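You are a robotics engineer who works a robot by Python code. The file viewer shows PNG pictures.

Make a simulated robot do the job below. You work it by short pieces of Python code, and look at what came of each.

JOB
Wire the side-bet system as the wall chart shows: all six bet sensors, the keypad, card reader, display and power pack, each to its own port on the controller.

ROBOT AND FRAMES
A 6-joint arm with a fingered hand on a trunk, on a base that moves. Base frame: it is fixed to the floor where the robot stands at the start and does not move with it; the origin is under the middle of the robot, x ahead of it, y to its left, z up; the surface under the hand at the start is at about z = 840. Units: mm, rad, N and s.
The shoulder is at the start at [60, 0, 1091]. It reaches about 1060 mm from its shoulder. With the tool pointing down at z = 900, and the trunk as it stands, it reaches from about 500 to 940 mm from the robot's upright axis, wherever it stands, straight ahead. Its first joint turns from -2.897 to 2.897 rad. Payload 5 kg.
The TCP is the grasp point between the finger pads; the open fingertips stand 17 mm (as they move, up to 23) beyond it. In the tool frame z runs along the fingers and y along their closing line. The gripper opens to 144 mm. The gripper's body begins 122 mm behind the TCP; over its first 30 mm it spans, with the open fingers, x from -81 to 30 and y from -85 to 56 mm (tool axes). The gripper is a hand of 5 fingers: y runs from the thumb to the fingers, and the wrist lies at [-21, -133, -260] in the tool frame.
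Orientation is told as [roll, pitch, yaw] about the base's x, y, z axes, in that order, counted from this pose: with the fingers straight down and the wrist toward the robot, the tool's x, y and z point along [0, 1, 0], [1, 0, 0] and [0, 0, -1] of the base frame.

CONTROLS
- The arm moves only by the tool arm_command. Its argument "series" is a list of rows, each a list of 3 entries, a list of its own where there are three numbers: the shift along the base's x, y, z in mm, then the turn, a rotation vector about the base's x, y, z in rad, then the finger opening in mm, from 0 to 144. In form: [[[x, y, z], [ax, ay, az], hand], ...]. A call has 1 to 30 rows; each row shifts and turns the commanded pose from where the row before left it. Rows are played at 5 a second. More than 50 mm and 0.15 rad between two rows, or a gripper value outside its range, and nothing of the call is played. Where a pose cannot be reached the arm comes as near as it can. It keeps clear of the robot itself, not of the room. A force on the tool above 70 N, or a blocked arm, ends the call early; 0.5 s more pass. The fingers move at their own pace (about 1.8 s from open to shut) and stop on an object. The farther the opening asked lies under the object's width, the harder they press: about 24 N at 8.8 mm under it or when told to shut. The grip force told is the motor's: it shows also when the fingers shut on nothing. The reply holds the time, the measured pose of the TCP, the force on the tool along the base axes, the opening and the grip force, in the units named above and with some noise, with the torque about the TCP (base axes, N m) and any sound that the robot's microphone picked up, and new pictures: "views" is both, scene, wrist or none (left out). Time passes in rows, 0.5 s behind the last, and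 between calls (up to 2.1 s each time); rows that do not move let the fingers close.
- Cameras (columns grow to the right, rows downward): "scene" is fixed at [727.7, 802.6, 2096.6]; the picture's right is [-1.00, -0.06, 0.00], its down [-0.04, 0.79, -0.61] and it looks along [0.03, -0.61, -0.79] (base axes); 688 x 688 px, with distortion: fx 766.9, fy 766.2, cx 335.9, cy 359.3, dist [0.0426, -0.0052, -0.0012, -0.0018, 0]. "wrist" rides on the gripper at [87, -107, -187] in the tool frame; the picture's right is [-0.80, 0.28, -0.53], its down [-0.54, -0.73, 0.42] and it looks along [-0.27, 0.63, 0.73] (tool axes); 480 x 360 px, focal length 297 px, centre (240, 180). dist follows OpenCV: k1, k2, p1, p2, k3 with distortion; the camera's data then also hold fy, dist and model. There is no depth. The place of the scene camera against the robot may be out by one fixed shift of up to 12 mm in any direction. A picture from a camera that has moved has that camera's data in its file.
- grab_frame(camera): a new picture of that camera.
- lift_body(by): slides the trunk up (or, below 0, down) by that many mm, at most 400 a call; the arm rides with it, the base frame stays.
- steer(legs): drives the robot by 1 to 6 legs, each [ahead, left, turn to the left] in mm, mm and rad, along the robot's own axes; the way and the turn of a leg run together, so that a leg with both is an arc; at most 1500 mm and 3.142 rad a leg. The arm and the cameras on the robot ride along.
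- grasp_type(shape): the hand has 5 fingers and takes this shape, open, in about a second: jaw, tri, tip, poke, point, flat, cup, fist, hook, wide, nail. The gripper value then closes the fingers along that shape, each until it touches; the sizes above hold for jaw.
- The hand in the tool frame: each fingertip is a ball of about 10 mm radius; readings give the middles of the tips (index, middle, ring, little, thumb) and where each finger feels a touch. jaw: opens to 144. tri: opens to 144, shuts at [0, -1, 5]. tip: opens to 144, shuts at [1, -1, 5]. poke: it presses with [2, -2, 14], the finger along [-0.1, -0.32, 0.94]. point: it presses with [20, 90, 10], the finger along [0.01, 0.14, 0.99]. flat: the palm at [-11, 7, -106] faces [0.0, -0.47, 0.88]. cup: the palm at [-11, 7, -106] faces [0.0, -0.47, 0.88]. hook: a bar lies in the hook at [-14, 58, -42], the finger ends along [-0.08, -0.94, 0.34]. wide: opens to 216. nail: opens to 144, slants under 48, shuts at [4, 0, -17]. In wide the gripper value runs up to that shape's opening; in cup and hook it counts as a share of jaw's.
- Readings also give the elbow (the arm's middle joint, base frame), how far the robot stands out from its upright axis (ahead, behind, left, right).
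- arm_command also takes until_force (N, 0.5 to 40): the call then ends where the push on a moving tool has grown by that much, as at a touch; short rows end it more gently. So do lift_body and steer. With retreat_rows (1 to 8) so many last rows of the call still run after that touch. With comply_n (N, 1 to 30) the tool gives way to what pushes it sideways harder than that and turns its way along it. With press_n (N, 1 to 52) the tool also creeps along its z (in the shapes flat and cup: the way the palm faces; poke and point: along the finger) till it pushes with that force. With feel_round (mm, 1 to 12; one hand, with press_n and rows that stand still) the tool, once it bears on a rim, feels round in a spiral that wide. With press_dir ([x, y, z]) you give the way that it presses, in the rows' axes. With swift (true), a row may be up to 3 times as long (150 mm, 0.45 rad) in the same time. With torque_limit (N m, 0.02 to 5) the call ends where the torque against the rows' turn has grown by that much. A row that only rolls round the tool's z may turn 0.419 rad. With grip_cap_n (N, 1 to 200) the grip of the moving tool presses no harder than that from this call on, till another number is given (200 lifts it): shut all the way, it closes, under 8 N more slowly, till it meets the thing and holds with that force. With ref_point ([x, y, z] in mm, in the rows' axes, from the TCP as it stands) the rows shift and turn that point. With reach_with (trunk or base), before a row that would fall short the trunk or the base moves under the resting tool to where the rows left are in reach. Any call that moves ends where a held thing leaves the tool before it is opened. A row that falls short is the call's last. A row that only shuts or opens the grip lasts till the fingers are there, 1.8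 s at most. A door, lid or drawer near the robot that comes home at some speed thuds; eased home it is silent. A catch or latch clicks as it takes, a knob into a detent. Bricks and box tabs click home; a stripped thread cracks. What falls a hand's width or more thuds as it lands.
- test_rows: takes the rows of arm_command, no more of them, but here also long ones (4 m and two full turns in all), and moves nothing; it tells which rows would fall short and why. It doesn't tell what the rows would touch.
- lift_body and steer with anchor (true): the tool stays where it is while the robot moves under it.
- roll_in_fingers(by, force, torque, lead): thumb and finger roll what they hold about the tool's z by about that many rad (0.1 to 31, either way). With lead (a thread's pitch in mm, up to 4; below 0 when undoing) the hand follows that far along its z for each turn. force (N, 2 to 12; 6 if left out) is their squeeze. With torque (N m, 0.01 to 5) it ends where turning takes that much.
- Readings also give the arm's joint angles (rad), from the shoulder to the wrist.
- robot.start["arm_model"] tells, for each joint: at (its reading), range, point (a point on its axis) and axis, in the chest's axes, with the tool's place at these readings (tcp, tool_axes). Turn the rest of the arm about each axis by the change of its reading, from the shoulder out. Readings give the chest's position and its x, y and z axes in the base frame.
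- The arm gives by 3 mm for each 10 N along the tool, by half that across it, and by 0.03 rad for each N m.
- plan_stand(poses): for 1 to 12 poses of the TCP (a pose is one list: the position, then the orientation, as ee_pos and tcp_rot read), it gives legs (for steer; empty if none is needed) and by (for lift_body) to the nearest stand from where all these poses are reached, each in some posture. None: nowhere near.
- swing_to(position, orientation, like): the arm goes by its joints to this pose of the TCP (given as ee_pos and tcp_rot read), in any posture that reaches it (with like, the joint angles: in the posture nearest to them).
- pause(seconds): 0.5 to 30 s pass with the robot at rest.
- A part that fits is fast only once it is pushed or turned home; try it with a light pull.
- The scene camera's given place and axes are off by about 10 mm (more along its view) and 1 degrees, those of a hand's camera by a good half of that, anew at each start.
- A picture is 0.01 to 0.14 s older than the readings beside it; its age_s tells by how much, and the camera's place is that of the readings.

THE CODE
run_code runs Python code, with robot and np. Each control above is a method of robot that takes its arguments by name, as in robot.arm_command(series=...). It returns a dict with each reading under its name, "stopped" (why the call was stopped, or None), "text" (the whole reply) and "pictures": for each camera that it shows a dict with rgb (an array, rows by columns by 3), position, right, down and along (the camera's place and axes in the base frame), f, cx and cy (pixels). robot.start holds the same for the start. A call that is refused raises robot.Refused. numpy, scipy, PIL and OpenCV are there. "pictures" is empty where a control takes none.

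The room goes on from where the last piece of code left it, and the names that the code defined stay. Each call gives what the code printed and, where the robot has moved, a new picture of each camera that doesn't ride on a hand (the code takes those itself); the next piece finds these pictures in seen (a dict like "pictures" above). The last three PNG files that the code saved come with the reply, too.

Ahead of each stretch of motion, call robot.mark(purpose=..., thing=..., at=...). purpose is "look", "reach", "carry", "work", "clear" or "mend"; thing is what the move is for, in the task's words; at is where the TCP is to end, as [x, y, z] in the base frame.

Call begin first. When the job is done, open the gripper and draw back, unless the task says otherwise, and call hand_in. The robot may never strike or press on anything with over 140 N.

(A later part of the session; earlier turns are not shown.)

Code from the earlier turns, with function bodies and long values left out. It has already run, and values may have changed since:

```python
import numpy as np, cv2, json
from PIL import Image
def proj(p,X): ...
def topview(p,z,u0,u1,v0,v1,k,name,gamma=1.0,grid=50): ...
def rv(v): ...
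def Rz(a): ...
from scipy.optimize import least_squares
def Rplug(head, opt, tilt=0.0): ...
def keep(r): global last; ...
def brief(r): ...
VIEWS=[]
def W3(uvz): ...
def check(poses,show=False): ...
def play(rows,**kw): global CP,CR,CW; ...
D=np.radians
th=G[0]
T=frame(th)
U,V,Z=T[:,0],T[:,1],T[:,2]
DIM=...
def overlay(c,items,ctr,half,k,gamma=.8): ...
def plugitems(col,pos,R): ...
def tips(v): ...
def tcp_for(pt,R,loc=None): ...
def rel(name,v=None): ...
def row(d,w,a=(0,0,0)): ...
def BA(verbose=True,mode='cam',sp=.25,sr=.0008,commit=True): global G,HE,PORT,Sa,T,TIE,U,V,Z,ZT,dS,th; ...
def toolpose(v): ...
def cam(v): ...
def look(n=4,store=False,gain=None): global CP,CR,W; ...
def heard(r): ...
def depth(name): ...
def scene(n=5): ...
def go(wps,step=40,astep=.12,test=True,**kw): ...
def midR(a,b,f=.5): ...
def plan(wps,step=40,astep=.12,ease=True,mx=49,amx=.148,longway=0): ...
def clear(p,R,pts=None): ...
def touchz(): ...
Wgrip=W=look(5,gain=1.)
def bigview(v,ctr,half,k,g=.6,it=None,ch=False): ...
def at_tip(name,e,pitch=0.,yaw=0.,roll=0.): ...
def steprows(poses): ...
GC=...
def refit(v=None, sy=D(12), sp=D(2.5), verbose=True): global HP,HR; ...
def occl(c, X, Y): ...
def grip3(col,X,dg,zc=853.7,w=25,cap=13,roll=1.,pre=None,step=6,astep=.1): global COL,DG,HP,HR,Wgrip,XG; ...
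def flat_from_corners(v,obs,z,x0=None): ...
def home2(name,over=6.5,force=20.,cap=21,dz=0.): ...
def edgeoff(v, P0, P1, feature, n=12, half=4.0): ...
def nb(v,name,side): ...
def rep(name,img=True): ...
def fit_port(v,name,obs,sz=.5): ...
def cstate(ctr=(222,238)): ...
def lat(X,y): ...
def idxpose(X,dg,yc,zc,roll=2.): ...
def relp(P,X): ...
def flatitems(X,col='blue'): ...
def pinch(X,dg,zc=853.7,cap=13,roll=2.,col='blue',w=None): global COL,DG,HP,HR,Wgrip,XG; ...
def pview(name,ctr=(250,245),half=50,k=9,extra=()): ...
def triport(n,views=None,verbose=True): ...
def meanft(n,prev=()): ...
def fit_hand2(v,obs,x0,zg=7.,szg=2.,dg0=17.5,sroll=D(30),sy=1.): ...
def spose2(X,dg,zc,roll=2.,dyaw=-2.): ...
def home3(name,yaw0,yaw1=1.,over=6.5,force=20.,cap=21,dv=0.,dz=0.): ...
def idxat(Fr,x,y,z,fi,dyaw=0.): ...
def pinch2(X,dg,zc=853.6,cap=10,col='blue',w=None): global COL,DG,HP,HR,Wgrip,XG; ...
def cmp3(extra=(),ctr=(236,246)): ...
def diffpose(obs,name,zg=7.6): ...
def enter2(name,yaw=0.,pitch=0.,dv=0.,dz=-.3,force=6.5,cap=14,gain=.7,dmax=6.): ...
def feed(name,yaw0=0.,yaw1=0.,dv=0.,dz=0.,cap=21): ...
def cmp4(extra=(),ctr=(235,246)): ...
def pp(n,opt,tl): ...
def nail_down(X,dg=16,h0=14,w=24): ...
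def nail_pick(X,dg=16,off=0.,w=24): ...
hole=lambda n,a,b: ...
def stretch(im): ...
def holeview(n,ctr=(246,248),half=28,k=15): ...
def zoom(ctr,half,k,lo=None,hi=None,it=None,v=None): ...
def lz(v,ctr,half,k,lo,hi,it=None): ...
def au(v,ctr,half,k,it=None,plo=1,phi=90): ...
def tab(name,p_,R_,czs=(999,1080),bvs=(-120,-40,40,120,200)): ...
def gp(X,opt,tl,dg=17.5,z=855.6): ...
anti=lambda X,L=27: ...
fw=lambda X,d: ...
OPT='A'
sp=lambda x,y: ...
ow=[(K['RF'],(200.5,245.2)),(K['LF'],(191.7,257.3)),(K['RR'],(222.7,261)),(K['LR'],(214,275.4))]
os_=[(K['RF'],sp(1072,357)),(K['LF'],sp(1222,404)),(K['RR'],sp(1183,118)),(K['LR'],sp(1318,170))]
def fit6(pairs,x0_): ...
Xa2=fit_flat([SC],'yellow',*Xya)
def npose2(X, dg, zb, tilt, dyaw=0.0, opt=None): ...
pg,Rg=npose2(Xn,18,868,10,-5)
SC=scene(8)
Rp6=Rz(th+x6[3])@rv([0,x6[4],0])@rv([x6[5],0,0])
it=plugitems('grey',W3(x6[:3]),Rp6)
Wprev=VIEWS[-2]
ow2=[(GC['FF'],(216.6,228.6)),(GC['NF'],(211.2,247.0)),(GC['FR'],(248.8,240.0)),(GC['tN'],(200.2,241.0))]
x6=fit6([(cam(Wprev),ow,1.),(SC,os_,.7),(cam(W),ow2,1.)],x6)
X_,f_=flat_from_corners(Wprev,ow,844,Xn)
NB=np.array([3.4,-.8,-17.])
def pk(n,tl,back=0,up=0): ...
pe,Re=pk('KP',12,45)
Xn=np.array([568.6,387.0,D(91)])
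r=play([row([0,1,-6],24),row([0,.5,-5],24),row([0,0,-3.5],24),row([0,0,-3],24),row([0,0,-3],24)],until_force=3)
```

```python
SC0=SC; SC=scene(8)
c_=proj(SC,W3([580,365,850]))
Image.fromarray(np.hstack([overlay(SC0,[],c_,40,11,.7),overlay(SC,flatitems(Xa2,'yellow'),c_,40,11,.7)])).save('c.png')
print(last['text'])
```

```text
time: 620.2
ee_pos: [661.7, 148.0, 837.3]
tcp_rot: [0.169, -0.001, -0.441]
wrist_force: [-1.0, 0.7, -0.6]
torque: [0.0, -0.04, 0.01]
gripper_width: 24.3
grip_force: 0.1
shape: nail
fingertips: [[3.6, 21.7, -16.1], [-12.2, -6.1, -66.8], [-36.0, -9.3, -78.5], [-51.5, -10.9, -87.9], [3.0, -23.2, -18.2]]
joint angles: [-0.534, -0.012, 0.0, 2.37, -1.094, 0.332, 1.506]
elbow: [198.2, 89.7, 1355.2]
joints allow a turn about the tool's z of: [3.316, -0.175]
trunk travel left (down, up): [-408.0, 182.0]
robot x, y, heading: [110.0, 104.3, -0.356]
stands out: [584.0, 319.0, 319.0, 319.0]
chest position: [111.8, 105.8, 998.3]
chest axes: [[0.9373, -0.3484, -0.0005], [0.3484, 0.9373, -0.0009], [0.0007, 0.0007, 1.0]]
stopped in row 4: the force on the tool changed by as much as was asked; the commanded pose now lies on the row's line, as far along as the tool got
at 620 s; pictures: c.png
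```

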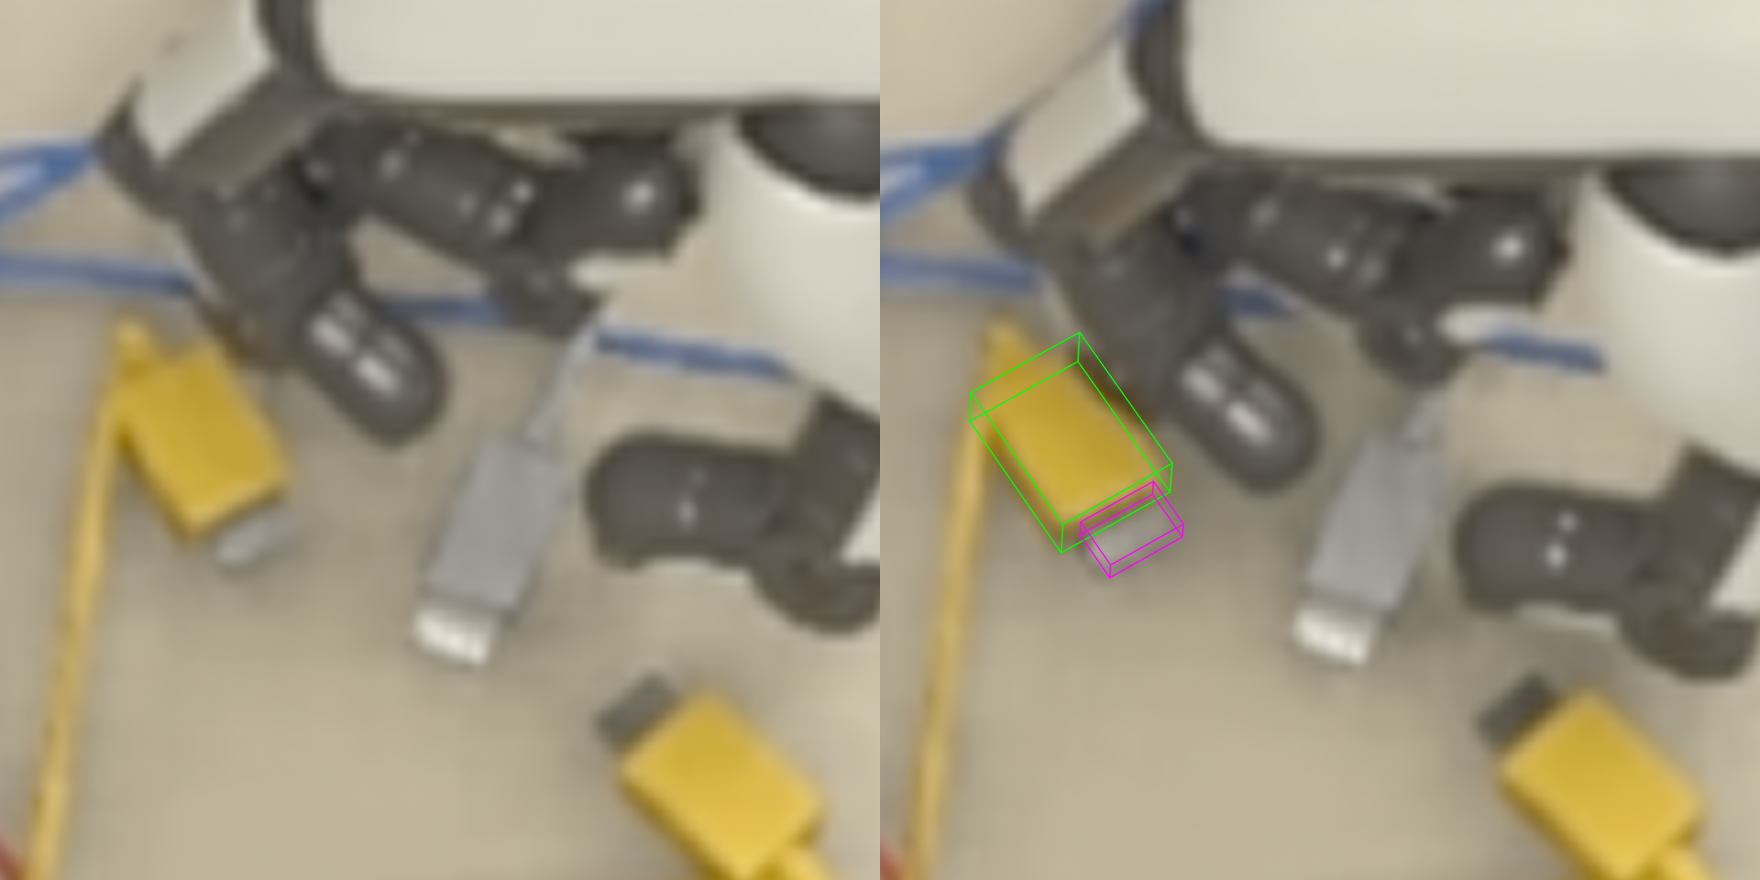

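```python
r=play([row([0,0,-1],24),row([0,0,0],24),row([0,0,0],24)],press_n=3.); brief(r); look(1,gain=1.); print(relp(tips(W),Xn).tolist(),touchz())
if tips(W)[0,2]<853.2:
    r=play([row([0,0,0],0)],grip_cap_n=5,press_n=3.); brief(r); look(1,gain=1.); print(relp(tips(W),Xn).tolist(),touchz(),r['fingertips'][0::4],r.get('touch'))
Wn=look(8,store=True)
Image.fromarray(np.hstack([bigview(W,(238,240),36,12,g=.6),bigview(W,(238,240),36,12,g=.6,it=flatitems(Xn,'grey'))])).save('a.png')
```

```text
t 620.9 uvz [569.7 369.7 834.9] rot [0.171, -0.001, -0.444] F(uvz) [0.3 0.1 0.2] w 24.3 g 0.0 stop None
[[-18.9, -22.4, 851.4], [-15.1, 22.3, 853.4]] []
t 622.9 uvz [569.8 371.7 833. ] rot [0.171, -0.003, -0.443] F(uvz) [-0.7 -1.4  5. ] w 13.7 g 4.7 stop None
[[-17.0, -15.2, 849.6], [-14.4, 18.2, 852.6]] [array([579. , 370.4, 848.5]), array([559.9, 370.3, 847. ])] [[3.5, 14.7, -16.2], [3.1, -18.8, -19.3]] [[3.0, 9.6, -15.1], None, None, None, [1.0, -9.4, -14.0]]
at 623 s; pictures: scene, a.png
```

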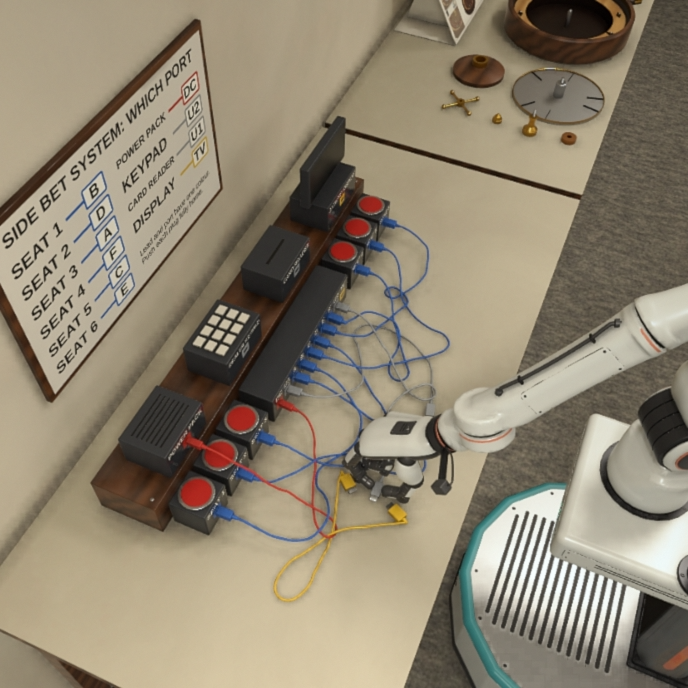

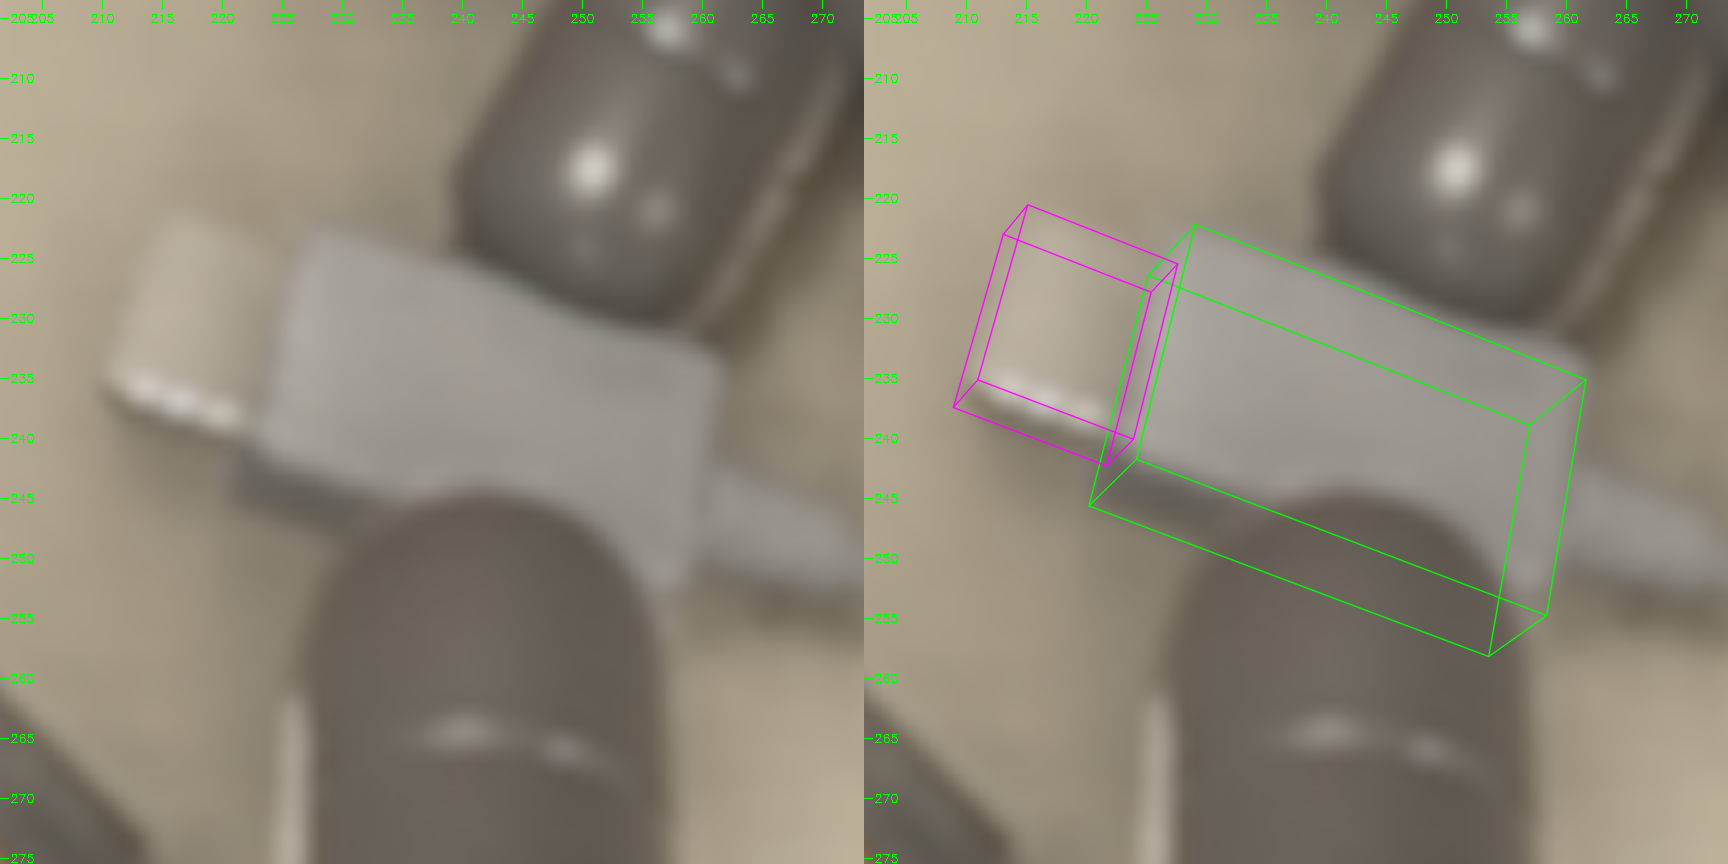

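```python
COL='grey'; DG=16
owg=[(GC['FF'],(227.4,222.4)),(GC['NF'],(222.6,241.5)),(GC['FR'],(261.9,233.0)),(GC['NR'],(258.4,253.2)),(GC['tN'],(210.2,235.3)),(GC['tF'],(214.6,221.0))]
XG,f_=flat_from_corners(W,owg,845,Xn); print(XG[:2].round(1),np.degrees(XG[2]).round(1),f_.round(1))
Wgrip=Wn
p,R=toolpose(W); HP=R.T@(W3([XG[0],XG[1],845])-p); HR=R.T@Rz(th+XG[2]); print(HP.round(1))
robot.mark(purpose='carry',thing='keypad lead, free plug',at=pk('KP',12)[0].tolist())
r=play([row([0,0,6],0),row([0,-1,8],0),row([0,-2,9],0)],grip_cap_n=8); brief(r); look(1,gain=1.); look(10,store=True); SC=scene(10)
print(last['fingertips'][0::4],last.get('touch'))
p,R=toolpose(W); it=plugitems(COL,p+R@HP,R@HR)
Image.fromarray(np.vstack([np.hstack([bigview(Wgrip,(238,240),32,13,g=.6),bigview(W,(238,240),32,13,g=.6)]),np.hstack([overlay(SC,it,proj(SC,p+R@HP),16,26,.7),bigview(W,(238,240),32,13,g=.6,it=it)])])).save('a.png')
```

```text
[568.  387.9] 93.3 [ 0.4 -0.3  1.2 -0.2 -1.2  0.8 -0.1 -0.2  0.3  0.1 -0.7 -0.1]
[18.7 -2.8 -8.9]
t 623.9 uvz [569.5 366.2 854.5] rot [0.171, -0.003, -0.443] F(uvz) [-0.2 -1.   0.1] w 11.5 g 8.2 stop None
[[3.5, 14.7, -16.2], [2.7, -17.6, -18.5]] [[4.5, 8.4, -16.6], None, None, None, [3.6, -8.8, -17.8]]
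at 624 s; pictures: scene, a.png
```

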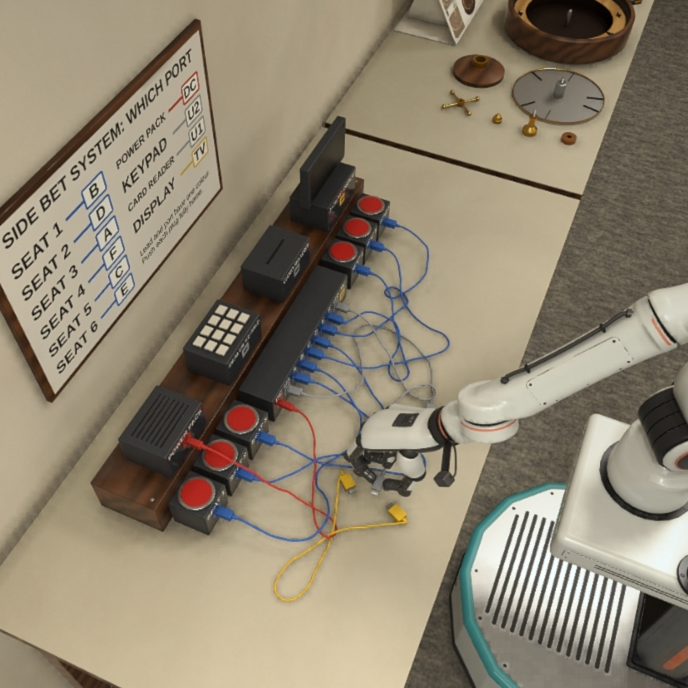

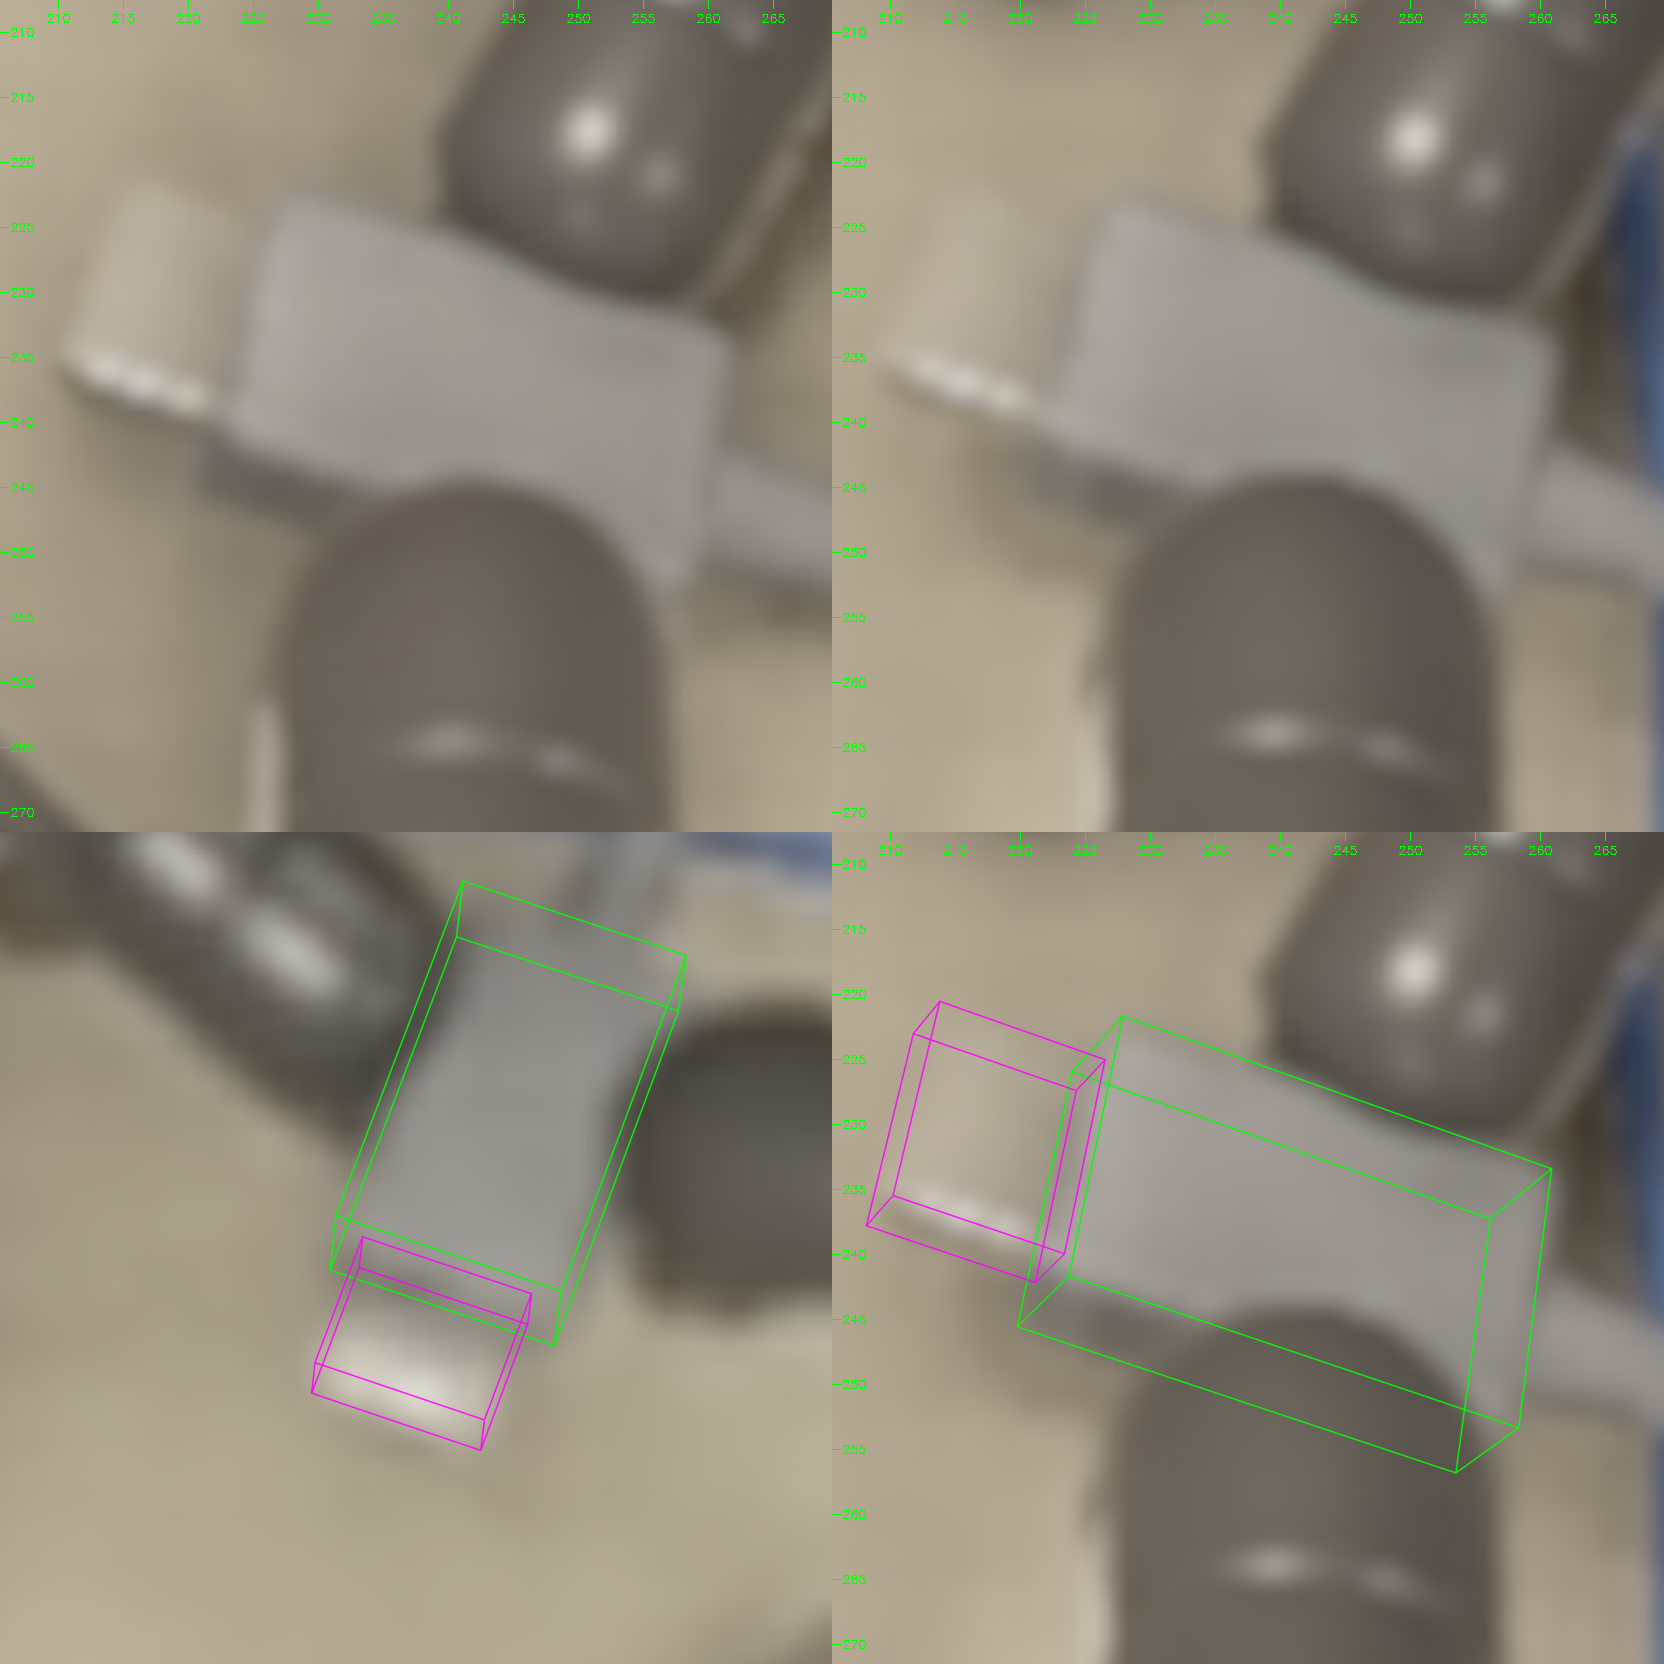

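```python
def fit_hand3(v,obs,zg,szg=.8,pitch0=12.,sp=4.,sroll=4.,dy=.6,sy=1.,extra=None):
    c=cam(v); p,R=toolpose(v); f=np.array(v['read']['fingertips'])[[0,4]]; mid=f.mean(0)+np.array([0,dy,0]); sg=1 if OPT=='A' else -1
    Rb=np.array([[sg,0,0],[0,-sg,0],[0,0,-1.]]).T
    def pose(x): return np.array(x[:3]),Rb@Rz(x[3])@rv([0,x[4],0])@rv([x[5],0,0])
    def res(x):
        P,Q=pose(x); q=proj(c,(np.array([o[0] for o in obs])@Q.T+P)@R.T+p); t=(mid[0]-P[0])/Q[0,0]; g=P+Q[:,0]*t-mid
        out=np.r_[((q-np.array([o[1] for o in obs]))/.5).ravel(),g[1]/sy,(g[2]-zg)/szg,(x[4]-D(pitch0))/D(sp),x[5]/D(sroll)]
        if extra:
            c2,ob2,s2=extra; out=np.r_[out,((proj(c2,(np.array([o[0] for o in ob2])@Q.T+P)@R.T+p)-np.array([o[1] for o in ob2]))/s2).ravel()]
        return out
    s=least_squares(res,np.r_[HP,0,D(pitch0),0]); P,Q=pose(s.x); C=np.linalg.inv(s.jac.T@s.jac)
    print('HP',P.round(1),'yaw,pitch,roll',np.degrees(s.x[3:]).round(1),'+-',np.degrees(np.sqrt(np.diag(C))[3:]).round(1),np.sqrt(np.diag(C))[:3].round(1),'tip',(P+Q[:,0]*DIM[COL]['tl']).round(1),'res',np.round(s.fun,1)); return P,Q
obs=[(GC['FF'],(227.0,222.6)),(GC['NF'],(222.3,241.5)),(GC['FR'],(261.7,233.0)),(GC['NR'],(257.9,253.2)),(GC['tN'],(209.8,235.3)),(GC['tF'],(214.3,221.2))]
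print((HP+HR[:,0]*10).round(1))
for zg in (2,3.3,5): P,Q=fit_hand3(W,obs,zg)
P,Q=fit_hand3(W,obs,3.3,szg=3,sp=8)
```

```text
[28.4 -4.3 -7.2]
HP [ 19.5  -3.7 -10.3] yaw,pitch,roll [ 7.3 13.7 -1.5] +- [0.9 1.9 2.1] [0.4 0.5 0.9] tip [29.1 -5.  -8. ] res [ 0.9 -1.4  0.7  0.1  0.1  0.9  1.2 -0.  -1.   0.6 -1.9 -0.7 -0.8  1.2  0.4 -0.4]
HP [19.  -3.2 -9.3] yaw,pitch,roll [ 7.  14.1 -1.6] +- [1.  1.9 2.1] [0.4 0.5 0.9] tip [28.7 -4.3 -6.9] res [ 1.  -1.3  0.7  0.   0.   1.   1.  -0.1 -0.8  0.6 -1.7 -0.5 -0.3  0.8  0.5 -0.4]
HP [18.5 -2.4 -8. ] yaw,pitch,roll [ 6.8 14.7 -1.8] +- [1.  2.  2.2] [0.4 0.5 0.8] tip [28.1 -3.5 -5.5] res [ 1.  -1.   0.6 -0.  -0.2  1.1  0.6 -0.3 -0.6  0.6 -1.4 -0.2  0.3  0.3  0.7 -0.5]
HP [18.2 -2.1 -7.5] yaw,pitch,roll [ 6.4 15.6 -1.9] +- [1.1 2.3 2.2] [0.6 0.8 1.4] tip [27.8 -3.2 -4.8] res [ 1.1 -0.9  0.4 -0.1 -0.   1.1  0.5 -0.4 -0.7  0.5 -1.3 -0.1  0.5  0.8  0.5 -0.5]
at 624 s; pictures: none, as the robot has not moved
```

```python
HP,HR=fit_hand3(W,obs,4.0); Wlift=W
pe,Re=at_tip('KP',[-32,0,1]); pf,Rf=at_tip('KP',[10,0,0]); print((pe@T).round(1),clear(pf,Rf)); tab('KP',pf,Rf,(999,),(140,))
r=go([(CP+Z*30+U*10,CR,0),(W3([690,330,935]),midR(CR,Re,.4),0),(pe-U*45,Re,0),(pe,Re,0)],36,grip_cap_n=9)
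look(1,gain=1.); look(10,store=True); SC=scene(10); rel('KP',W)
print(last['fingertips'][0::4],last.get('touch'))
p,R=toolpose(W); it=plugitems(COL,p+R@HP,R@HR)+[hole('KP',6.2,2.4),hole('KP',12.75,12)]
Image.fromarray(W['rgb'].astype(np.uint8)).resize((960,720),Image.LANCZOS).save('b.png')
Image.fromarray(np.hstack([bigview(W,(215,232),52,8,g=.55),bigview(W,(215,232),52,8,g=.55,it=it)])).save('a.png')
```

```text
HP [18.8 -2.8 -8.8] yaw,pitch,roll [ 6.9 14.4 -1.7] +- [1.  1.9 2.1] [0.4 0.5 0.9] tip [28.4 -4.  -6.3] res [ 1.  -1.2  0.7 -0.  -0.1  1.   0.8 -0.2 -0.8  0.6 -1.6 -0.4 -0.1  0.6  0.6 -0.4]
[821.3 264.1 946.3] (np.float64(3.7), 'KP', 13)
KP              0.15
t 628.6 uvz [822.8 264.5 945.8] rot [0.246, 0.06, -2.047] F(uvz) [0.  0.5 0.9] w 11.4 g 9.0 stop None
tip-port uvz [-30.77  -0.05   1.  ] roll,pitch,yaw [ 0.06  0.01 -0.21]
[[3.5, 14.7, -16.2], [2.7, -17.6, -18.5]] [[3.5, 6.9, -15.3], None, None, None, [3.6, -9.6, -18.2]]
at 629 s; pictures: scene, b.png, a.png
```

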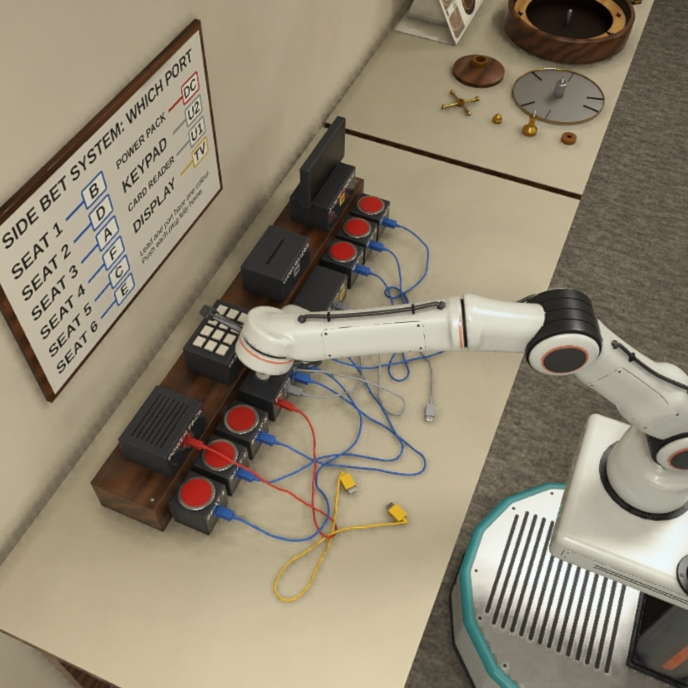

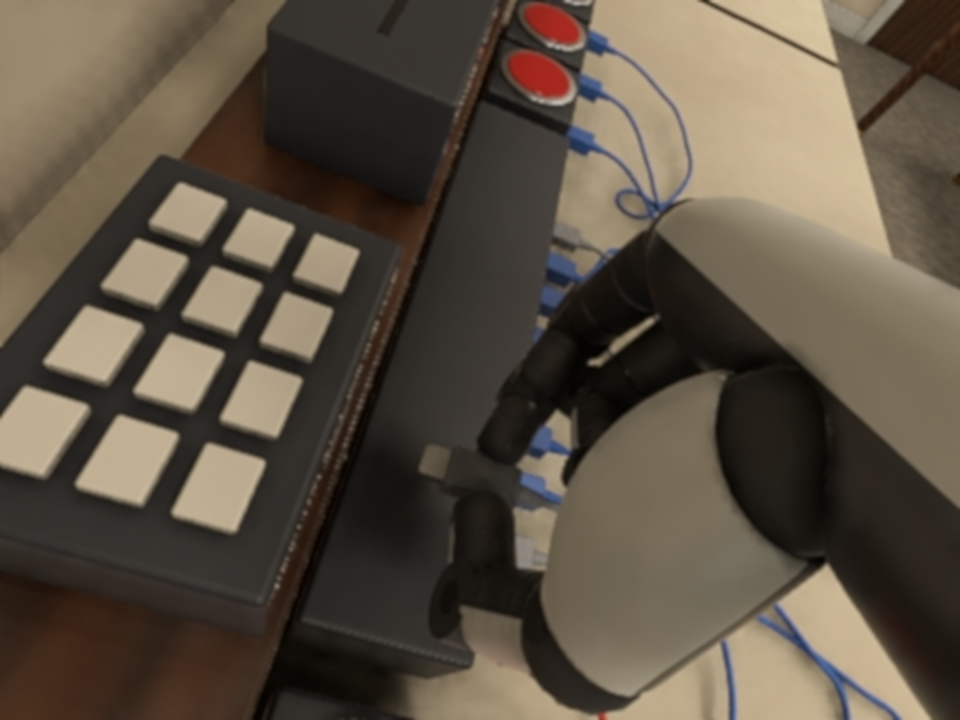

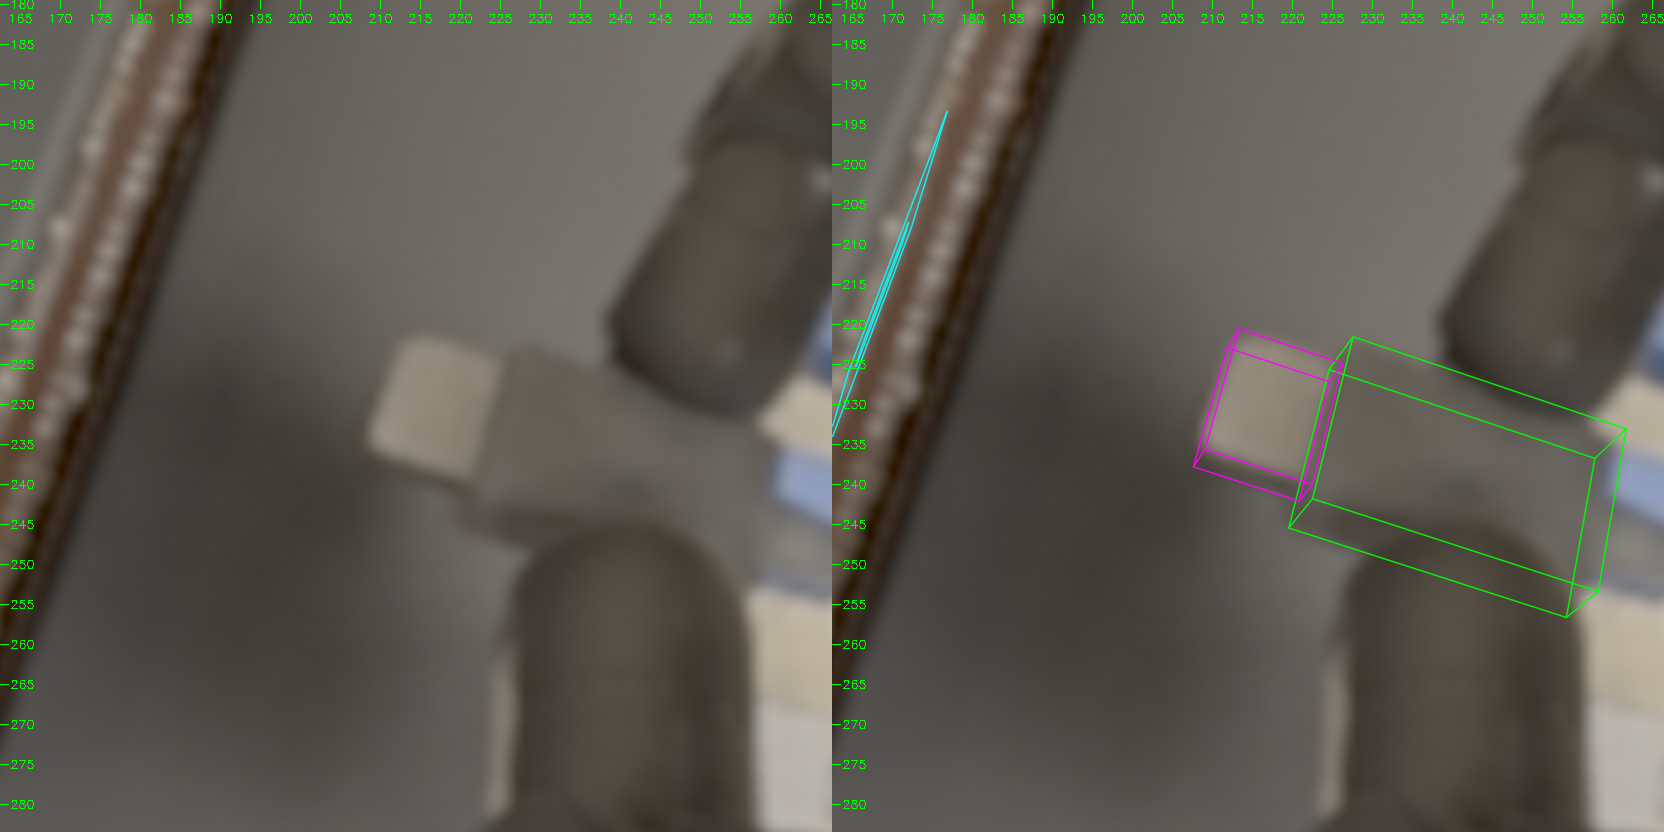

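```python
from scipy import ndimage as ndi
def keycent(c,x,k=6):
    # centroids of the 12 key tops, measured in a rectified top view at height z
    u0,v0,z,pu,pv=x; im=topview(c,z,u0-50,u0+50,v0-70,v0+70,k,None,grid=0).astype(float).mean(2); out=[]
    for i in(-1,0,1):
        for j in(-1.5,-.5,.5,1.5):
            uu,vv=u0+i*pu,v0+j*pv; r_,c_=(u0+50-uu)*k,(v0+70-vv)*k; h=int(13.5*k); r0,c0_=max(0,int(r_-h)),max(0,int(c_-h))
            s=im[r0:int(r_+h),c0_:int(c_+h)]; hi=np.median(s[h-12:h+12,h-12:h+12]); lo=np.percentile(s,5); m=s>lo+.62*(hi-lo); lab,n=ndi.label(m); m=lab==lab[h,h]
            a,b=ndi.center_of_mass(m); P_=W3([u0+50-(r0+a+.5)/k,v0+70-(c0_+b+.5)/k,z]); out.append((i,j,proj(c,P_),m.sum()/k/k))
    return out
xk=[926,264,997,24,28]
ims=[topview(c,xk[2],876,976,194,334,5,None,grid=20) for c in (cam(W),SC0,cam(Wprev))]
Image.fromarray(np.hstack(ims)).save('a.png')
print((cam(W)['position']@T).round(1))
```

```text
[ 874.1  352.1 1155.9]
at 629 s; pictures: none, as the robot has not moved
```

```python
ims=[topview(c,xk[2],876,976,194,334,4.5,None,grid=20) for c in (cam(W),SC0,cam(Wprev))]
Image.fromarray(np.hstack(ims)).save('a.png')
```

```text
at 629 s; pictures: a.png
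```

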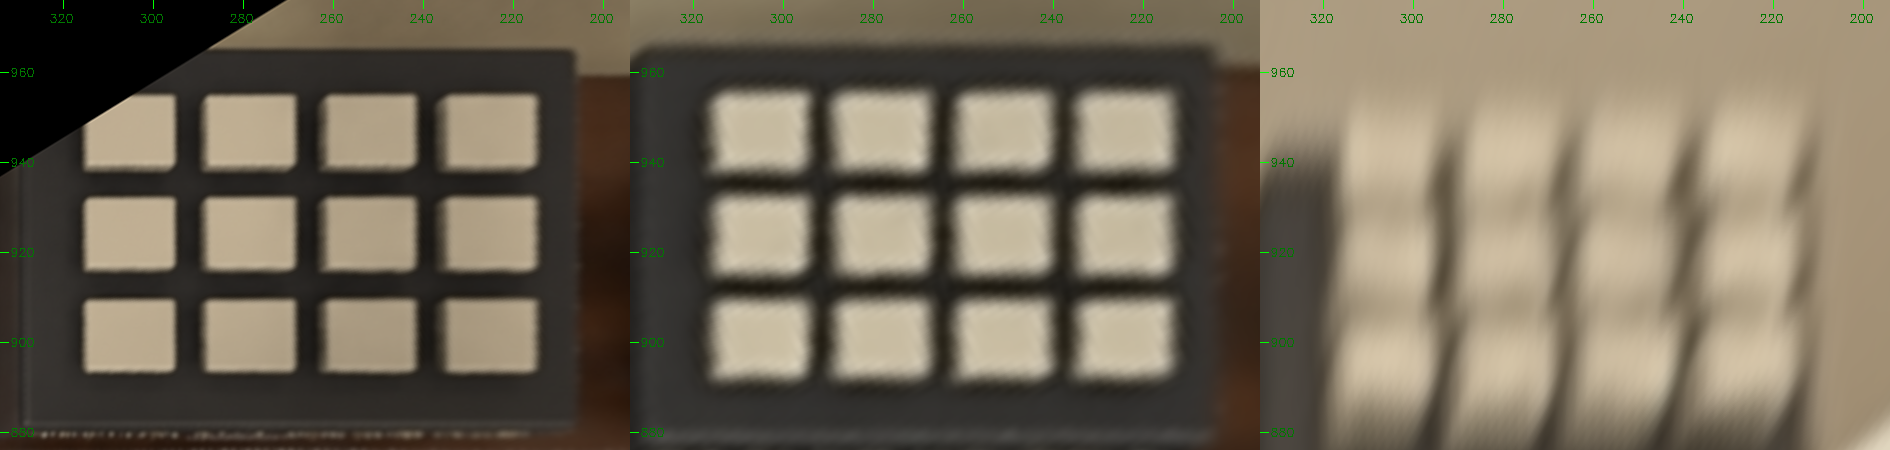

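```python
robot.mark(purpose='work',thing='keypad lead plug into the keypad',at=at_tip('KP',[10,0,0])[0].tolist())
ps=[at_tip('KP',[x,v_,z_],yaw=y_) for x,v_,z_,y_ in((-24,-.2,.7,-.7),(-13,-.5,.2,-2),(-6.5,-.6,0,-2.5),(-4,-.6,0,-2.5))]
r=play(steprows(ps),grip_cap_n=12); brief(r); look(1,gain=.7); look(8); rel('KP',W)
print(last['fingertips'][0::4],last.get('touch'))
p,R=toolpose(W); it=plugitems(COL,p+R@HP,R@HR)+[hole('KP',6.2,2.4),hole('KP',12.75,12)]
Image.fromarray(np.hstack([bigview(W,(228,236),36,12,g=.5),bigview(W,(228,236),36,12,g=.5,it=it)])).save('a.png')
```

```text
t 629.7 uvz [848.6 266.1 946.8] rot [0.248, 0.062, -2.081] F(uvz) [-0.5 -0.2  0.3] w 10.7 g 11.9 stop None
tip-port uvz [-4.84  1.58  1.66] roll,pitch,yaw [ 0.18 -0.19 -2.2 ]
[[4.4, 15.2, -16.3], [2.7, -17.6, -18.5]] [[3.6, 8.0, -15.7], None, None, None, [4.1, -9.1, -18.5]]
at 630 s; pictures: scene, a.png
```

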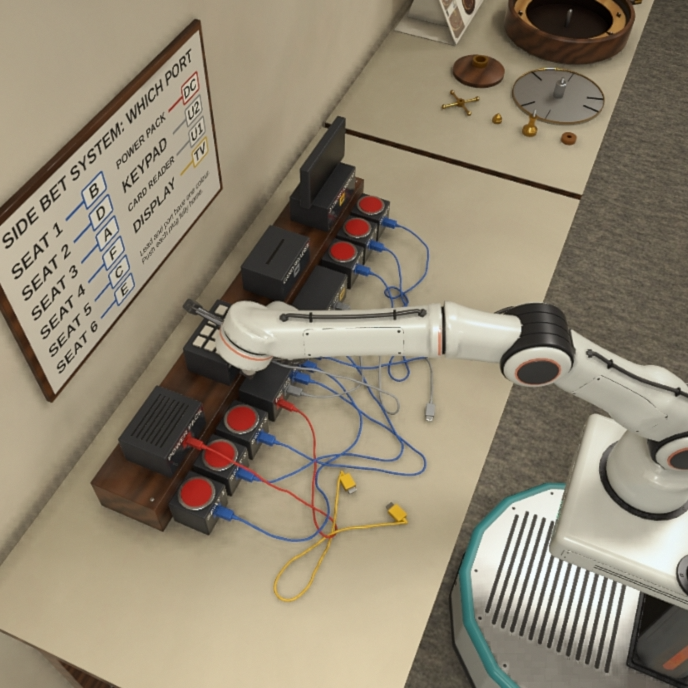

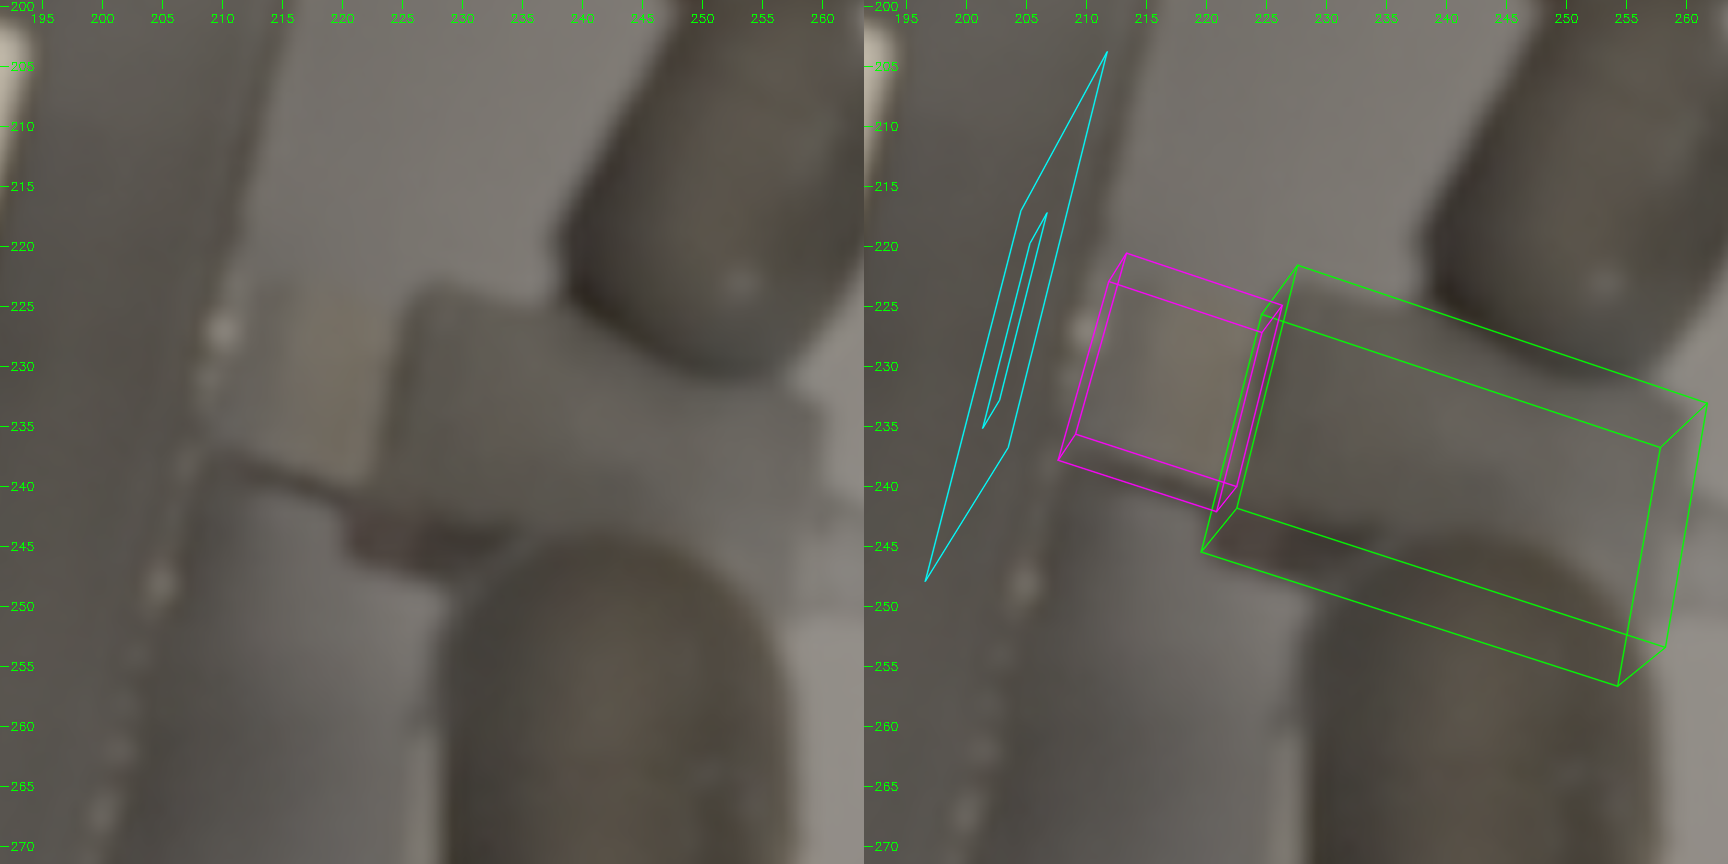

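```python
def keyedges(c,z=996.7):
    k=8; im=topview(c,z,895,955,204,324,k,None,grid=0).astype(float).mean(2); out=[]
    for ur in (901.5,924):
        prof=im[int((955-ur-4)*k):int((955-ur+4)*k)].mean(0); g=np.gradient(ndi.gaussian_filter1d(prof,3)); e=[]
        for vv in (294.8,268,241.2,214.4):
            i0=int((324-vv)*k); s=-g[i0-24:i0+24]; s=np.clip(s-.4*s.max(),0,None); e.append(324-(i0-24+(s*np.arange(48)).sum()/s.sum()+.5)/k)
        out.append(e)
    e=np.mean(out,0); return e.round(2), round(e.mean()+9.75,2), round((e[0]-e[3])/3,2)
print(keyedges(cam(VIEWS[-1])),keyedges(SC0),keyedges(cam(W)))
e=depth('KP'); r=play([row([1.6,-2.6,-1.7],0)],grip_cap_n=12); brief(r); look(1); look(8); rel('KP',W); print(keyedges(cam(W)))
```

```text
(array([294.97, 268.12, 241.28, 214.48]), np.float64(264.46), np.float64(26.83)) (array([293.96, 267.02, 240.2 , 213.4 ]), np.float64(263.4), np.float64(26.85)) (array([295.3 , 268.36, 241.37, 214.57]), np.float64(264.65), np.float64(26.91))
t 630.3 uvz [851.3 263.4 944.5] rot [0.248, 0.062, -2.089] F(uvz) [-0.4  0.4  0.1] w 10.7 g 12.1 stop None
tip-port uvz [-2.63 -1.79 -0.39] roll,pitch,yaw [ 0.13 -0.17 -2.6 ]
(array([295.  , 268.13, 241.25, 214.42]), np.float64(264.45), np.float64(26.86))
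at 630 s; pictures: scene
```

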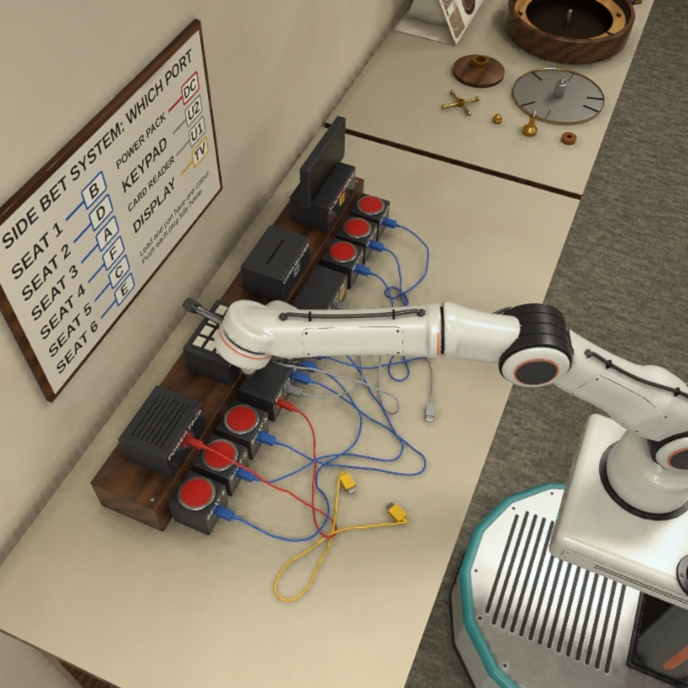

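```python
r=play([row([1.2,.8,.2],0),row([1.6,.3,0],0),row([1.8,.2,0],0),row([2,0,0],0),row([2,0,0],0)],until_force=6.5,grip_cap_n=15); brief(r)
look(1,gain=1.); look(8); rel('KP',W); print(last['fingertips'][0::4],last.get('touch'),(np.array(r['torque'])@T).round(2),heard(r))
p,R=toolpose(W); it=plugitems(COL,p+R@HP,R@HR)+[hole('KP',6.2,2.4),hole('KP',12.75,12)]
Image.fromarray(np.hstack([bigview(W,(234,236),32,13,g=.5),bigview(W,(234,236),32,13,g=.5,it=it)])).save('a.png')
```

```text
t 631.9 uvz [854.6 265.6 944.5] rot [0.249, 0.061, -2.09] F(uvz) [-2.5 -0.2  0.4] w 10.2 g 15.1 stop stopped in row 5: the force on the tool changed by as much as was asked; the commanded pose now lies on the row's line, as far along as the tool got
tip-port uvz [ 1.34 -0.13 -0.54] roll,pitch,yaw [ 0.09 -0.21 -2.64]
[[4.7, 14.7, -16.2], [2.0, -17.1, -18.2]] [[3.1, 8.1, -15.6], None, None, None, [2.2, -9.0, -18.1]] [-0.03 -0.04  0.02] []
at 632 s; pictures: scene, a.png
```

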